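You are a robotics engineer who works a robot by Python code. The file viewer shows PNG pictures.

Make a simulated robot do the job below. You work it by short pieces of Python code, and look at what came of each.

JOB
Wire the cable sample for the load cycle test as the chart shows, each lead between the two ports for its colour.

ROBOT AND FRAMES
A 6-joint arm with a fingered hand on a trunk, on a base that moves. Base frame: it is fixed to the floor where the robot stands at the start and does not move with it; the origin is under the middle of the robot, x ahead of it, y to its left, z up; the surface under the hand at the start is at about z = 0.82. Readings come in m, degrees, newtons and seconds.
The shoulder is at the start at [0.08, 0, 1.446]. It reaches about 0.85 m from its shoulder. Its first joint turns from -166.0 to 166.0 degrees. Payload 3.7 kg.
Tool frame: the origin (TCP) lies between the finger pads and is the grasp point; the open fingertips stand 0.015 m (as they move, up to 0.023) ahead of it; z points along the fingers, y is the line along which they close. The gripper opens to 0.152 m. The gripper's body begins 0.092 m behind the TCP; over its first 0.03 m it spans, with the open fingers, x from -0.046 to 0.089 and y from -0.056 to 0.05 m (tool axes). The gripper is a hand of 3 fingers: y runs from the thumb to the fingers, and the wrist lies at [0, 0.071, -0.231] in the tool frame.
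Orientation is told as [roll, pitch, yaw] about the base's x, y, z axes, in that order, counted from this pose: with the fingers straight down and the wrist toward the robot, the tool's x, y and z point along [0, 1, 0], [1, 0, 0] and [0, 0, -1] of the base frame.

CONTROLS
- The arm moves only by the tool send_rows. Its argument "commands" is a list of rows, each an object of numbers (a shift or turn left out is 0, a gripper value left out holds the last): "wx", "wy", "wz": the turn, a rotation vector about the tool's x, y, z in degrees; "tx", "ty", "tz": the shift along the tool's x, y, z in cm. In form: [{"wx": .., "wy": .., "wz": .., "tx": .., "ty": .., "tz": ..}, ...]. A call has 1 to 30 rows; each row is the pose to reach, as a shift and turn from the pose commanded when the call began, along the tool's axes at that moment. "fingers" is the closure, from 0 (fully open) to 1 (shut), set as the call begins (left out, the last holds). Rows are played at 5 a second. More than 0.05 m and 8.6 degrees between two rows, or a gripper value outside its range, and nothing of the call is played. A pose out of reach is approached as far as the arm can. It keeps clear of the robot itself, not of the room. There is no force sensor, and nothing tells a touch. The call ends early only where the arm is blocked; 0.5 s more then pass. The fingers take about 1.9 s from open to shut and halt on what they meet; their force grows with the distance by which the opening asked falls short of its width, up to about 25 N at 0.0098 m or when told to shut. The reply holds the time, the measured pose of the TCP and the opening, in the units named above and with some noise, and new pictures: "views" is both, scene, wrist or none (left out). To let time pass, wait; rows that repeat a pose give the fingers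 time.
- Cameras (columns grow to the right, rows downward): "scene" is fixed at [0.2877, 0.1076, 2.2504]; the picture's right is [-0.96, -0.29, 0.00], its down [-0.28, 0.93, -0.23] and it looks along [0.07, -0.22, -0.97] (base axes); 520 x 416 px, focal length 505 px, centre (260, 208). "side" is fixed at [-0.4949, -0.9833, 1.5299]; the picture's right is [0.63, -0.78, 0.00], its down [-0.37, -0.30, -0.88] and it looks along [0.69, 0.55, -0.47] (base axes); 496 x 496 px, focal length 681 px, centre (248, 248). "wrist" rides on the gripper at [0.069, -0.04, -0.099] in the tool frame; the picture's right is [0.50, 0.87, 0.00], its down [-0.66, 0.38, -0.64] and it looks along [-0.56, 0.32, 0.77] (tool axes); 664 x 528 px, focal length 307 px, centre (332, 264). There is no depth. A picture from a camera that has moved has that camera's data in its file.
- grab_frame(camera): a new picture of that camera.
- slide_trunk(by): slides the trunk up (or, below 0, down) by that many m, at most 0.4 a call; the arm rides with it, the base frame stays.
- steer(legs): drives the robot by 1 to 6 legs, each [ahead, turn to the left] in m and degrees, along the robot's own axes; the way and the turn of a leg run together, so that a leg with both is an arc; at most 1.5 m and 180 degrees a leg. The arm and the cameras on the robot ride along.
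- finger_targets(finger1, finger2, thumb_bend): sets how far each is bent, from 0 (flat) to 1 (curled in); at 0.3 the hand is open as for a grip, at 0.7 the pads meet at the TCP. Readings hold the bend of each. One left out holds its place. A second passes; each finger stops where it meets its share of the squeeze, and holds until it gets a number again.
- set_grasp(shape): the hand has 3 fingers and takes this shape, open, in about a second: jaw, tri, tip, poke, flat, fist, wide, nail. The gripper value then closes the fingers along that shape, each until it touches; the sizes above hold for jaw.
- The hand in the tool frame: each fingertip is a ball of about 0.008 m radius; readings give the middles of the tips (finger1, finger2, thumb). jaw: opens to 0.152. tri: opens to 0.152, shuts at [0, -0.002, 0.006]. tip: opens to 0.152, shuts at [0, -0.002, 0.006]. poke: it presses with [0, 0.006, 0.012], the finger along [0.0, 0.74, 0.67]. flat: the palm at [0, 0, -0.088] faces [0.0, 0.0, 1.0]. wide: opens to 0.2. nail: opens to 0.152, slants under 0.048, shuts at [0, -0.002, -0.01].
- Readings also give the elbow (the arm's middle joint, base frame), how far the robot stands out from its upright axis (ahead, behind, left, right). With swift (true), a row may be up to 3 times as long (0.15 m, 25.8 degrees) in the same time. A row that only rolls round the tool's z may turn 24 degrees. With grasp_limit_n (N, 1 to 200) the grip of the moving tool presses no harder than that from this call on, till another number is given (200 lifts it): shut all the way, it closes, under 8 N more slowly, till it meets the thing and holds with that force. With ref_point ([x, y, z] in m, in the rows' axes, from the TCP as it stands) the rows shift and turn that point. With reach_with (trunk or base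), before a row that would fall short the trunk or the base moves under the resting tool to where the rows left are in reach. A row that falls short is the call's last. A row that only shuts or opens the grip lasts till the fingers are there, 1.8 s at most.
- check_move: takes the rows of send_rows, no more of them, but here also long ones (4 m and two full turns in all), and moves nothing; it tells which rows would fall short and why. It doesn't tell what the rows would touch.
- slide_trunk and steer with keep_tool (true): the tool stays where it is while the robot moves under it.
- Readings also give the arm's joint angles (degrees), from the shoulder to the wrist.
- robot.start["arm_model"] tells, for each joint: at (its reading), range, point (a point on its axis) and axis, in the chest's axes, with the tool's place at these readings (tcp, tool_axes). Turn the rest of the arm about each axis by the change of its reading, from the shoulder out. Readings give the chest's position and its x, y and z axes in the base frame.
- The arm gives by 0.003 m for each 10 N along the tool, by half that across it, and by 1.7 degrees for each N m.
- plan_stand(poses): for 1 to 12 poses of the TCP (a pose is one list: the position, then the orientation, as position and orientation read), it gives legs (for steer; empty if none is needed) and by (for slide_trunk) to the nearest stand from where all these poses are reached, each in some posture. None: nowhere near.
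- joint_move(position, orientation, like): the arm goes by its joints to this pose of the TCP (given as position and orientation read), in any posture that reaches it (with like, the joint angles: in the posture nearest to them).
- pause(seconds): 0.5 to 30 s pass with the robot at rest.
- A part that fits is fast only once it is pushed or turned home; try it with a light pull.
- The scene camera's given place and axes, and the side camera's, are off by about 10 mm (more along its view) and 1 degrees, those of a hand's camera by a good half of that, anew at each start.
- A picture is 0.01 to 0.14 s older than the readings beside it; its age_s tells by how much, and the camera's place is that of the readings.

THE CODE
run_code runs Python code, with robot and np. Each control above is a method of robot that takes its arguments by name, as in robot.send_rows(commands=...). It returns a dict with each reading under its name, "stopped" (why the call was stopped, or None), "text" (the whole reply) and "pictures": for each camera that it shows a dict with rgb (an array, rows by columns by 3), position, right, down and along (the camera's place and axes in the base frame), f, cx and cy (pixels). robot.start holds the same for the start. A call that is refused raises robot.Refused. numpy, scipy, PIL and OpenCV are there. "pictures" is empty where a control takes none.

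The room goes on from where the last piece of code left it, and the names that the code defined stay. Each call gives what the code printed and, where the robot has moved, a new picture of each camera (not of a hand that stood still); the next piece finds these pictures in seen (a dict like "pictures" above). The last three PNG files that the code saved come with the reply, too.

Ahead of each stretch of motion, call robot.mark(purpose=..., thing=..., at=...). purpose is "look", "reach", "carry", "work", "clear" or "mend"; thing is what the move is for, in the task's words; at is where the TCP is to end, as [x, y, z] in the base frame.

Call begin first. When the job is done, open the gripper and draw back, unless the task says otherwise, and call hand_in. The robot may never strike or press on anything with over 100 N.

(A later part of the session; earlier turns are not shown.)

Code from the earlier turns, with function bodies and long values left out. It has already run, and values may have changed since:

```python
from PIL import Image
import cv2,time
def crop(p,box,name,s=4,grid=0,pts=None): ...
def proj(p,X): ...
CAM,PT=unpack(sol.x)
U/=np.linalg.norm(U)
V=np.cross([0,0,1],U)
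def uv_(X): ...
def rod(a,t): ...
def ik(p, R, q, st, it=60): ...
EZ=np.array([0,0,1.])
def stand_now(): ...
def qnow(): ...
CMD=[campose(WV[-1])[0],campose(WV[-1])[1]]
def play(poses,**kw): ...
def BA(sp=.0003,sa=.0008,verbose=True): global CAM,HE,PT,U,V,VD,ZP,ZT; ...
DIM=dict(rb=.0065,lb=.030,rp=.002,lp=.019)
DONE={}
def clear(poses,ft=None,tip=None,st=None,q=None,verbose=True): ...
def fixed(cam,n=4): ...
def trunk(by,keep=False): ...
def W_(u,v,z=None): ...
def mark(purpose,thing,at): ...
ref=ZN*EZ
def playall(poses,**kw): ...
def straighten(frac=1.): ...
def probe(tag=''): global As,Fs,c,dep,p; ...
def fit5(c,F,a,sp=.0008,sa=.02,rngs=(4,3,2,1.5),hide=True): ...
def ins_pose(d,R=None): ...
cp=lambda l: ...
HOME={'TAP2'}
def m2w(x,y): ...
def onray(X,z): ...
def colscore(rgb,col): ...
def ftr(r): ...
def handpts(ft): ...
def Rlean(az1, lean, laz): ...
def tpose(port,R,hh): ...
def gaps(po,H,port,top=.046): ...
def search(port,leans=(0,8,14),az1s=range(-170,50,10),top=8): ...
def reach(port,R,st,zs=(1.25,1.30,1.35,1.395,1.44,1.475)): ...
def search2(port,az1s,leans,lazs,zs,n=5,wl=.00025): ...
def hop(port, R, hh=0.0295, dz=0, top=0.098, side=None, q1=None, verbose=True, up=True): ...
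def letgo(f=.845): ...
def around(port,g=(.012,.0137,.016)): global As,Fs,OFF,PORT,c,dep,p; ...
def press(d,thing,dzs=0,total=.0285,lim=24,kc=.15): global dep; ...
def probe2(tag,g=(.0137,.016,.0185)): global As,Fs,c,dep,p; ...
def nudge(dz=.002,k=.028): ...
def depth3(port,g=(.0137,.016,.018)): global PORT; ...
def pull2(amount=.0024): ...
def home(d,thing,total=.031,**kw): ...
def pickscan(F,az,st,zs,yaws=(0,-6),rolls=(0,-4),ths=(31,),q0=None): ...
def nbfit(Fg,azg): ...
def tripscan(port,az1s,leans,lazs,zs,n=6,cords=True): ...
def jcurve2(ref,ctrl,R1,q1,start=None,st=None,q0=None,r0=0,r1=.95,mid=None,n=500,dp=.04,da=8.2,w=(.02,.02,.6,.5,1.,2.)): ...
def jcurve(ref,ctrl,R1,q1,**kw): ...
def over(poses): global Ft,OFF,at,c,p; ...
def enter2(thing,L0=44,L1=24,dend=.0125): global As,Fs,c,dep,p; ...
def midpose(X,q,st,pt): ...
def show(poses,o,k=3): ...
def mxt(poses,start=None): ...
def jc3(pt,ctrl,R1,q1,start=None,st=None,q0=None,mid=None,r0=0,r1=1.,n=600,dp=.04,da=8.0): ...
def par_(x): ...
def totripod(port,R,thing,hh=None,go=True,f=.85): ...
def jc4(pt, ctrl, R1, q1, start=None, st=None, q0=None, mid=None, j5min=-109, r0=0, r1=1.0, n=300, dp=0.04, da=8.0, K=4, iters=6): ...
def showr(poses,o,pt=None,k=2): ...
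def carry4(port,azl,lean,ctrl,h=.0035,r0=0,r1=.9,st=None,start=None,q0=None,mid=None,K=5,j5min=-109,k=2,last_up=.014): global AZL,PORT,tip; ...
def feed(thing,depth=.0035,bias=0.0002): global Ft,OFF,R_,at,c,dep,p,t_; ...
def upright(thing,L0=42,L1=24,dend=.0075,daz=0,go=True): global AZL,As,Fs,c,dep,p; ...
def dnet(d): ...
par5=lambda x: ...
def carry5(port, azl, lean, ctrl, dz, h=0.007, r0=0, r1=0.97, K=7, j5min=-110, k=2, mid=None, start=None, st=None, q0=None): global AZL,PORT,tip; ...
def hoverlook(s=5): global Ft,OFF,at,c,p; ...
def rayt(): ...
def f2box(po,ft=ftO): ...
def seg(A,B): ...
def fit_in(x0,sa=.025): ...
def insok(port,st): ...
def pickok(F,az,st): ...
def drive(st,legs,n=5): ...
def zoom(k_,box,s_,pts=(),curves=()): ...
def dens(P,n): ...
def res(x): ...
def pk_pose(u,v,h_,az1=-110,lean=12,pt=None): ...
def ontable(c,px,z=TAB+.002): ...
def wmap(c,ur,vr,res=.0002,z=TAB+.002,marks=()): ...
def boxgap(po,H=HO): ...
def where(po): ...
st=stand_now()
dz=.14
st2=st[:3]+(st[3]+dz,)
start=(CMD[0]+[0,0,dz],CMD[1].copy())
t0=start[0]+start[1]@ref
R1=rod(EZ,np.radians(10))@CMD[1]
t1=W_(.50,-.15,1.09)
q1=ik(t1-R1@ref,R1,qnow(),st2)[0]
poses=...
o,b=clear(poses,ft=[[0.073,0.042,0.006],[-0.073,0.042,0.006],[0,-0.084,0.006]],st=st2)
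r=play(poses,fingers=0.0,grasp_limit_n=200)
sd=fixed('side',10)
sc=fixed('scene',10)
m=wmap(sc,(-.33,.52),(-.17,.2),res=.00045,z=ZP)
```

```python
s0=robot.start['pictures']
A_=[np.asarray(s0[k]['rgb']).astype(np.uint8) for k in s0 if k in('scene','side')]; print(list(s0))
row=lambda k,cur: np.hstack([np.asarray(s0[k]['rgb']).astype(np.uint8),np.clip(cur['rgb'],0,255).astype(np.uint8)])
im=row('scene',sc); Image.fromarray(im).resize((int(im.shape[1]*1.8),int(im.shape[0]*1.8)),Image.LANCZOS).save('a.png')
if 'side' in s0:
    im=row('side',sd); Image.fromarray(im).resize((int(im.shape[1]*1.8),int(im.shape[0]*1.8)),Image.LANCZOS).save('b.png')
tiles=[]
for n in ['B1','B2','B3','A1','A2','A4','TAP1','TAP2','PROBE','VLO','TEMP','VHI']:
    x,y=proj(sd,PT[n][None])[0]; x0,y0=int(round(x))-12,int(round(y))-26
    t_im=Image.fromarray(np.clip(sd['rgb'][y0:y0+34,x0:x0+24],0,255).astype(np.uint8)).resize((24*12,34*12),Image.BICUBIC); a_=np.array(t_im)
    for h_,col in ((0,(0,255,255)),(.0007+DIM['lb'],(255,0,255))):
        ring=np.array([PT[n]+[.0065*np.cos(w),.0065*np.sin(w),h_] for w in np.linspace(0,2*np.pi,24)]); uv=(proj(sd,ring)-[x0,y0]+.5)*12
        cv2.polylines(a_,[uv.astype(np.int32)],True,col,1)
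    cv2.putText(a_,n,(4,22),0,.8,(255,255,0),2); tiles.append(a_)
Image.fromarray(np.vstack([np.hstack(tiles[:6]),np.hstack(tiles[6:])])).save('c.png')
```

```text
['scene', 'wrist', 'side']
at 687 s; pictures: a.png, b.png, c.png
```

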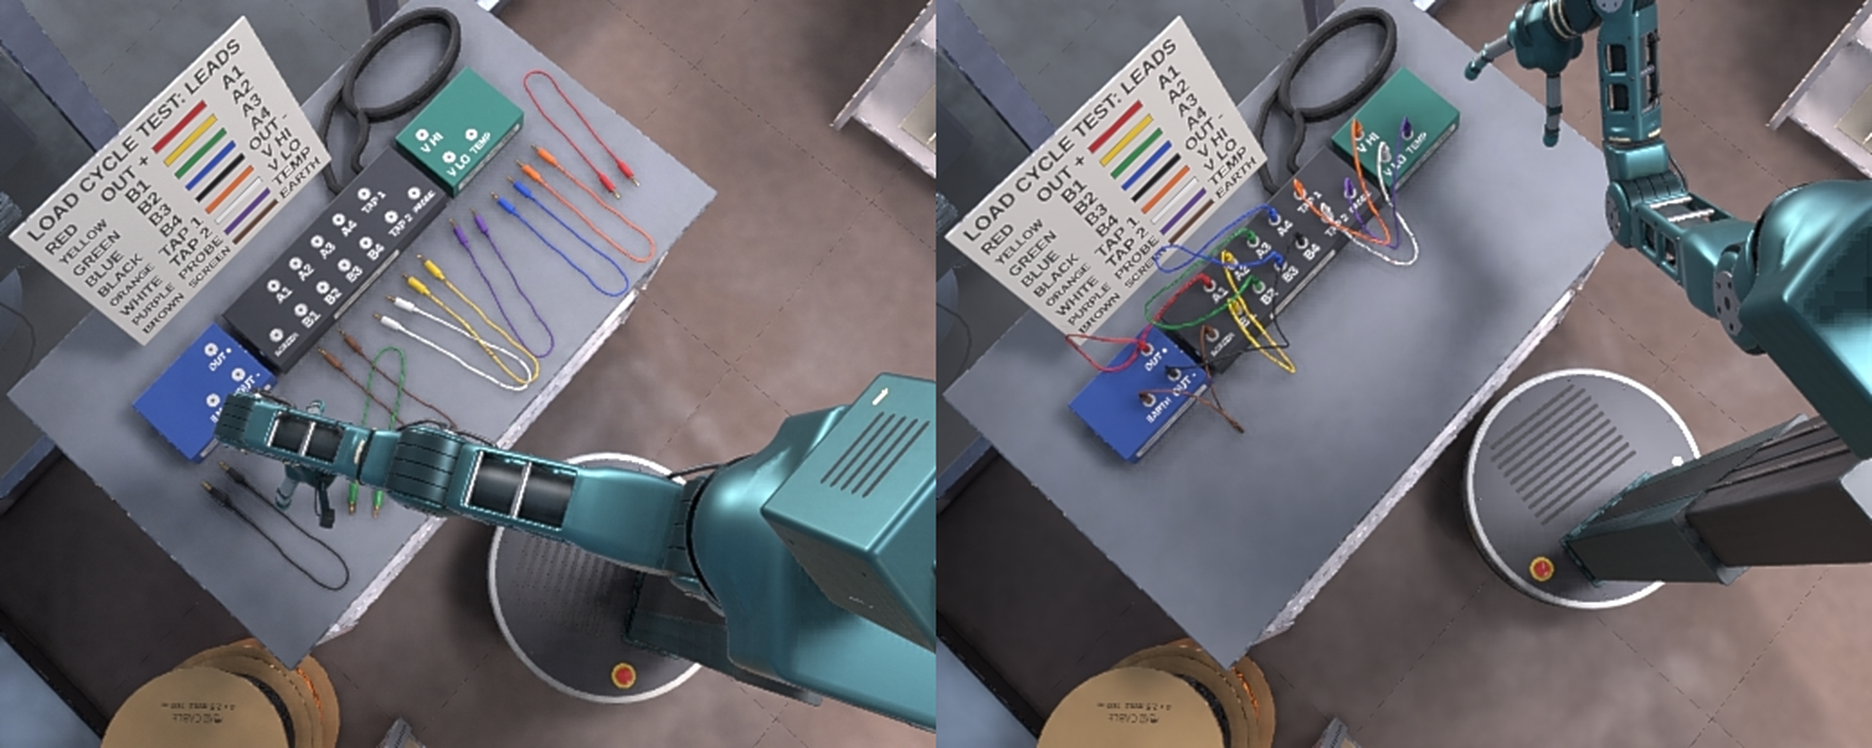

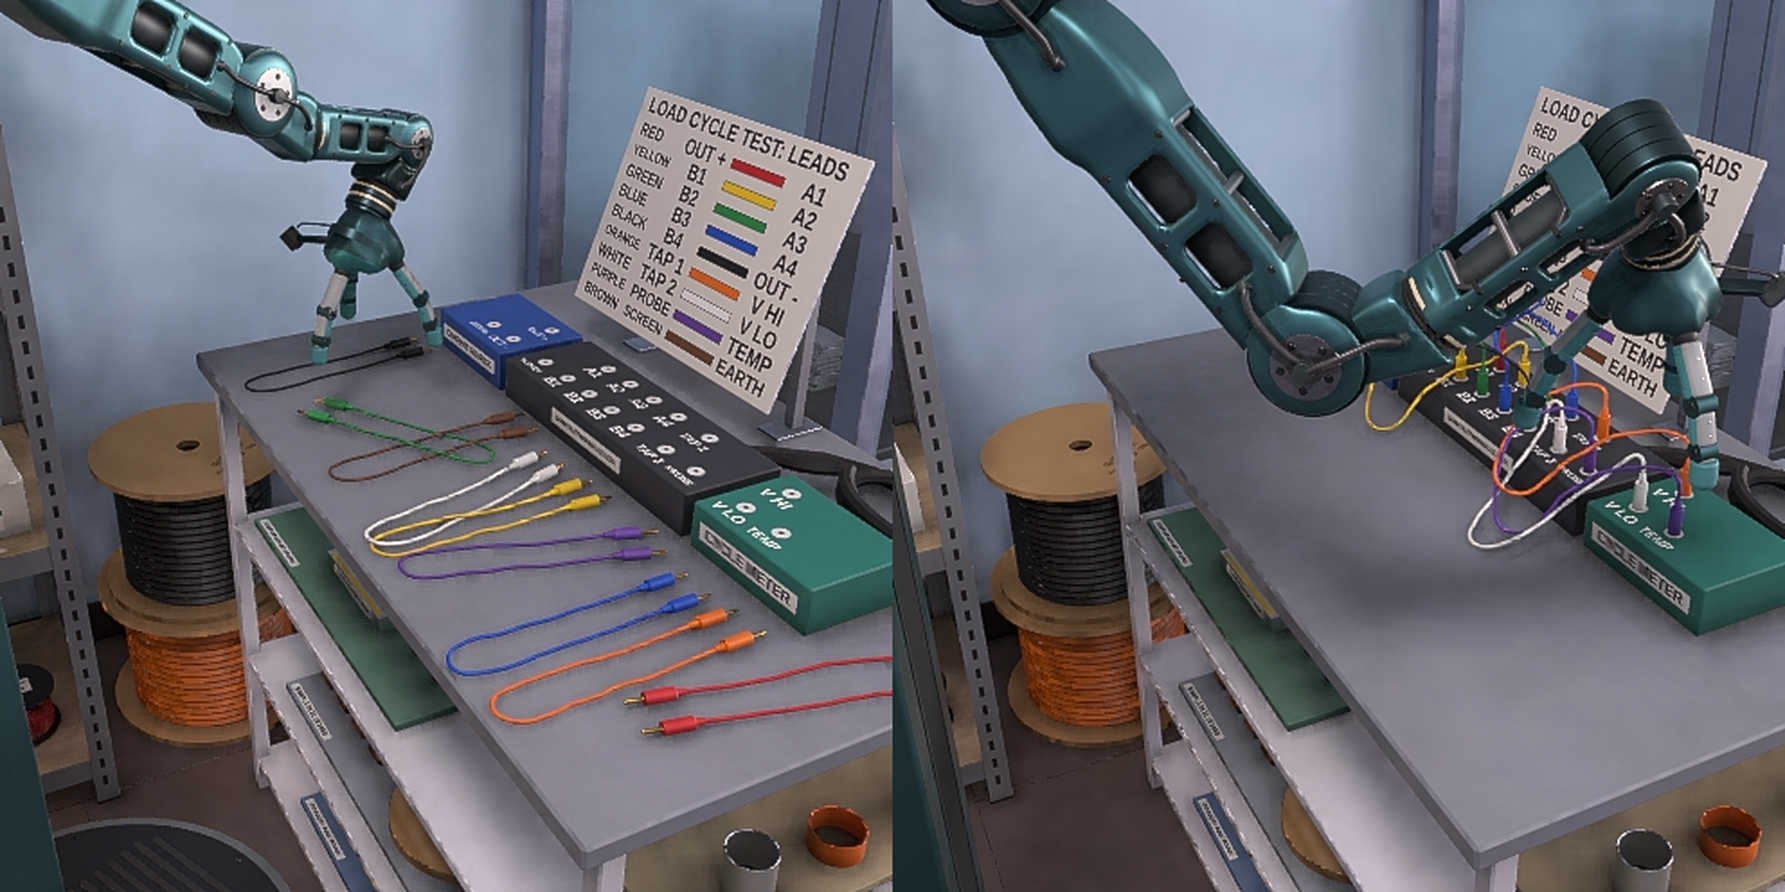

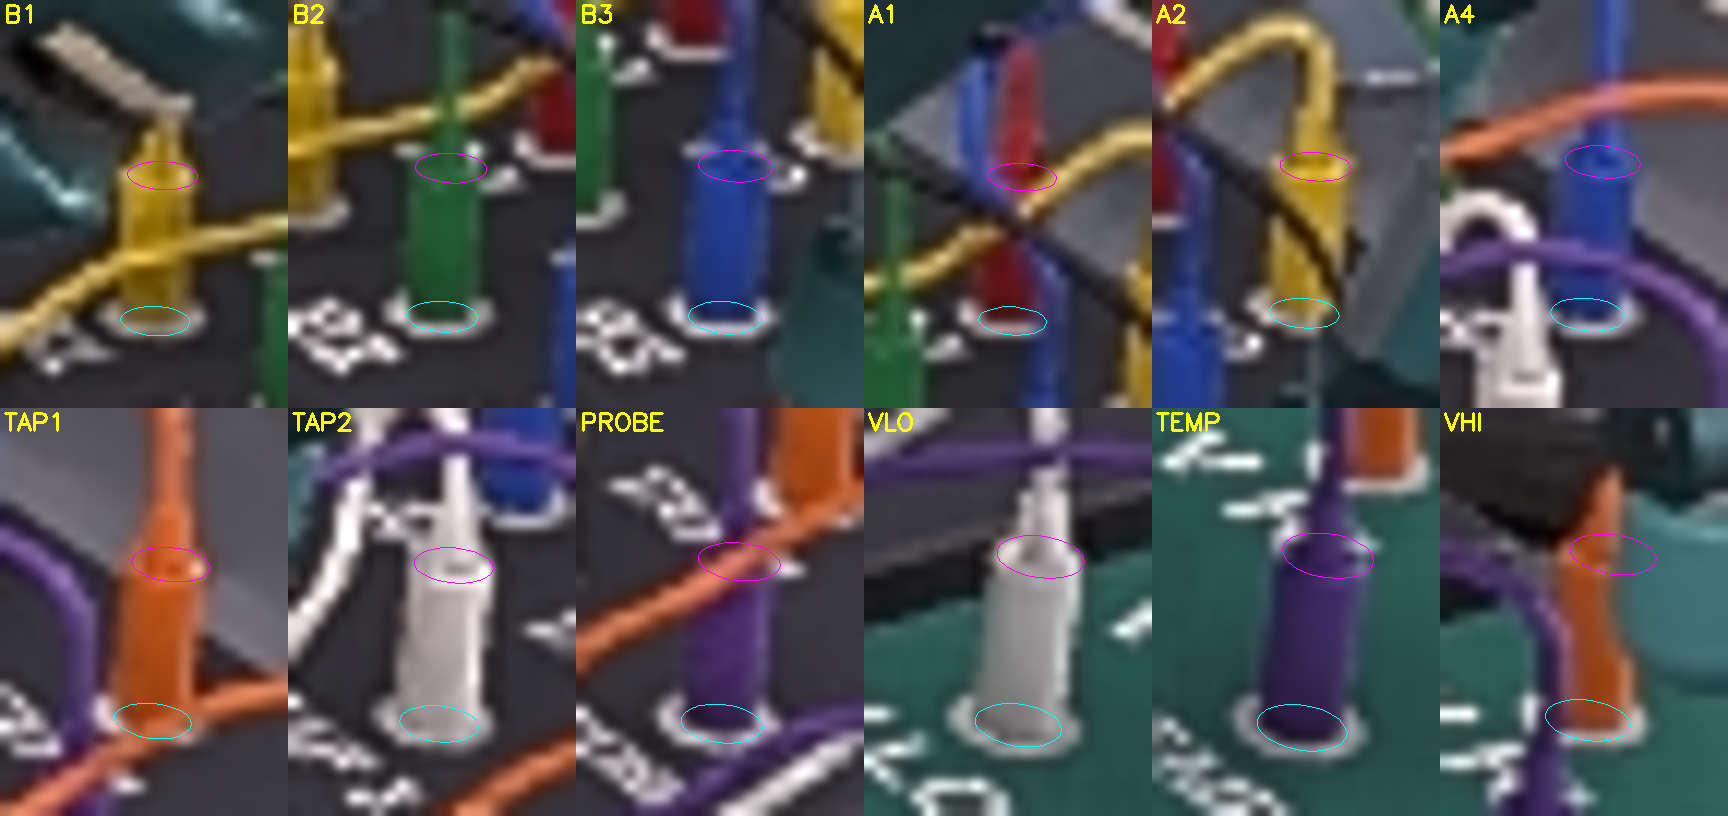

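Request:
hand_in()

```text
Handed in.
```

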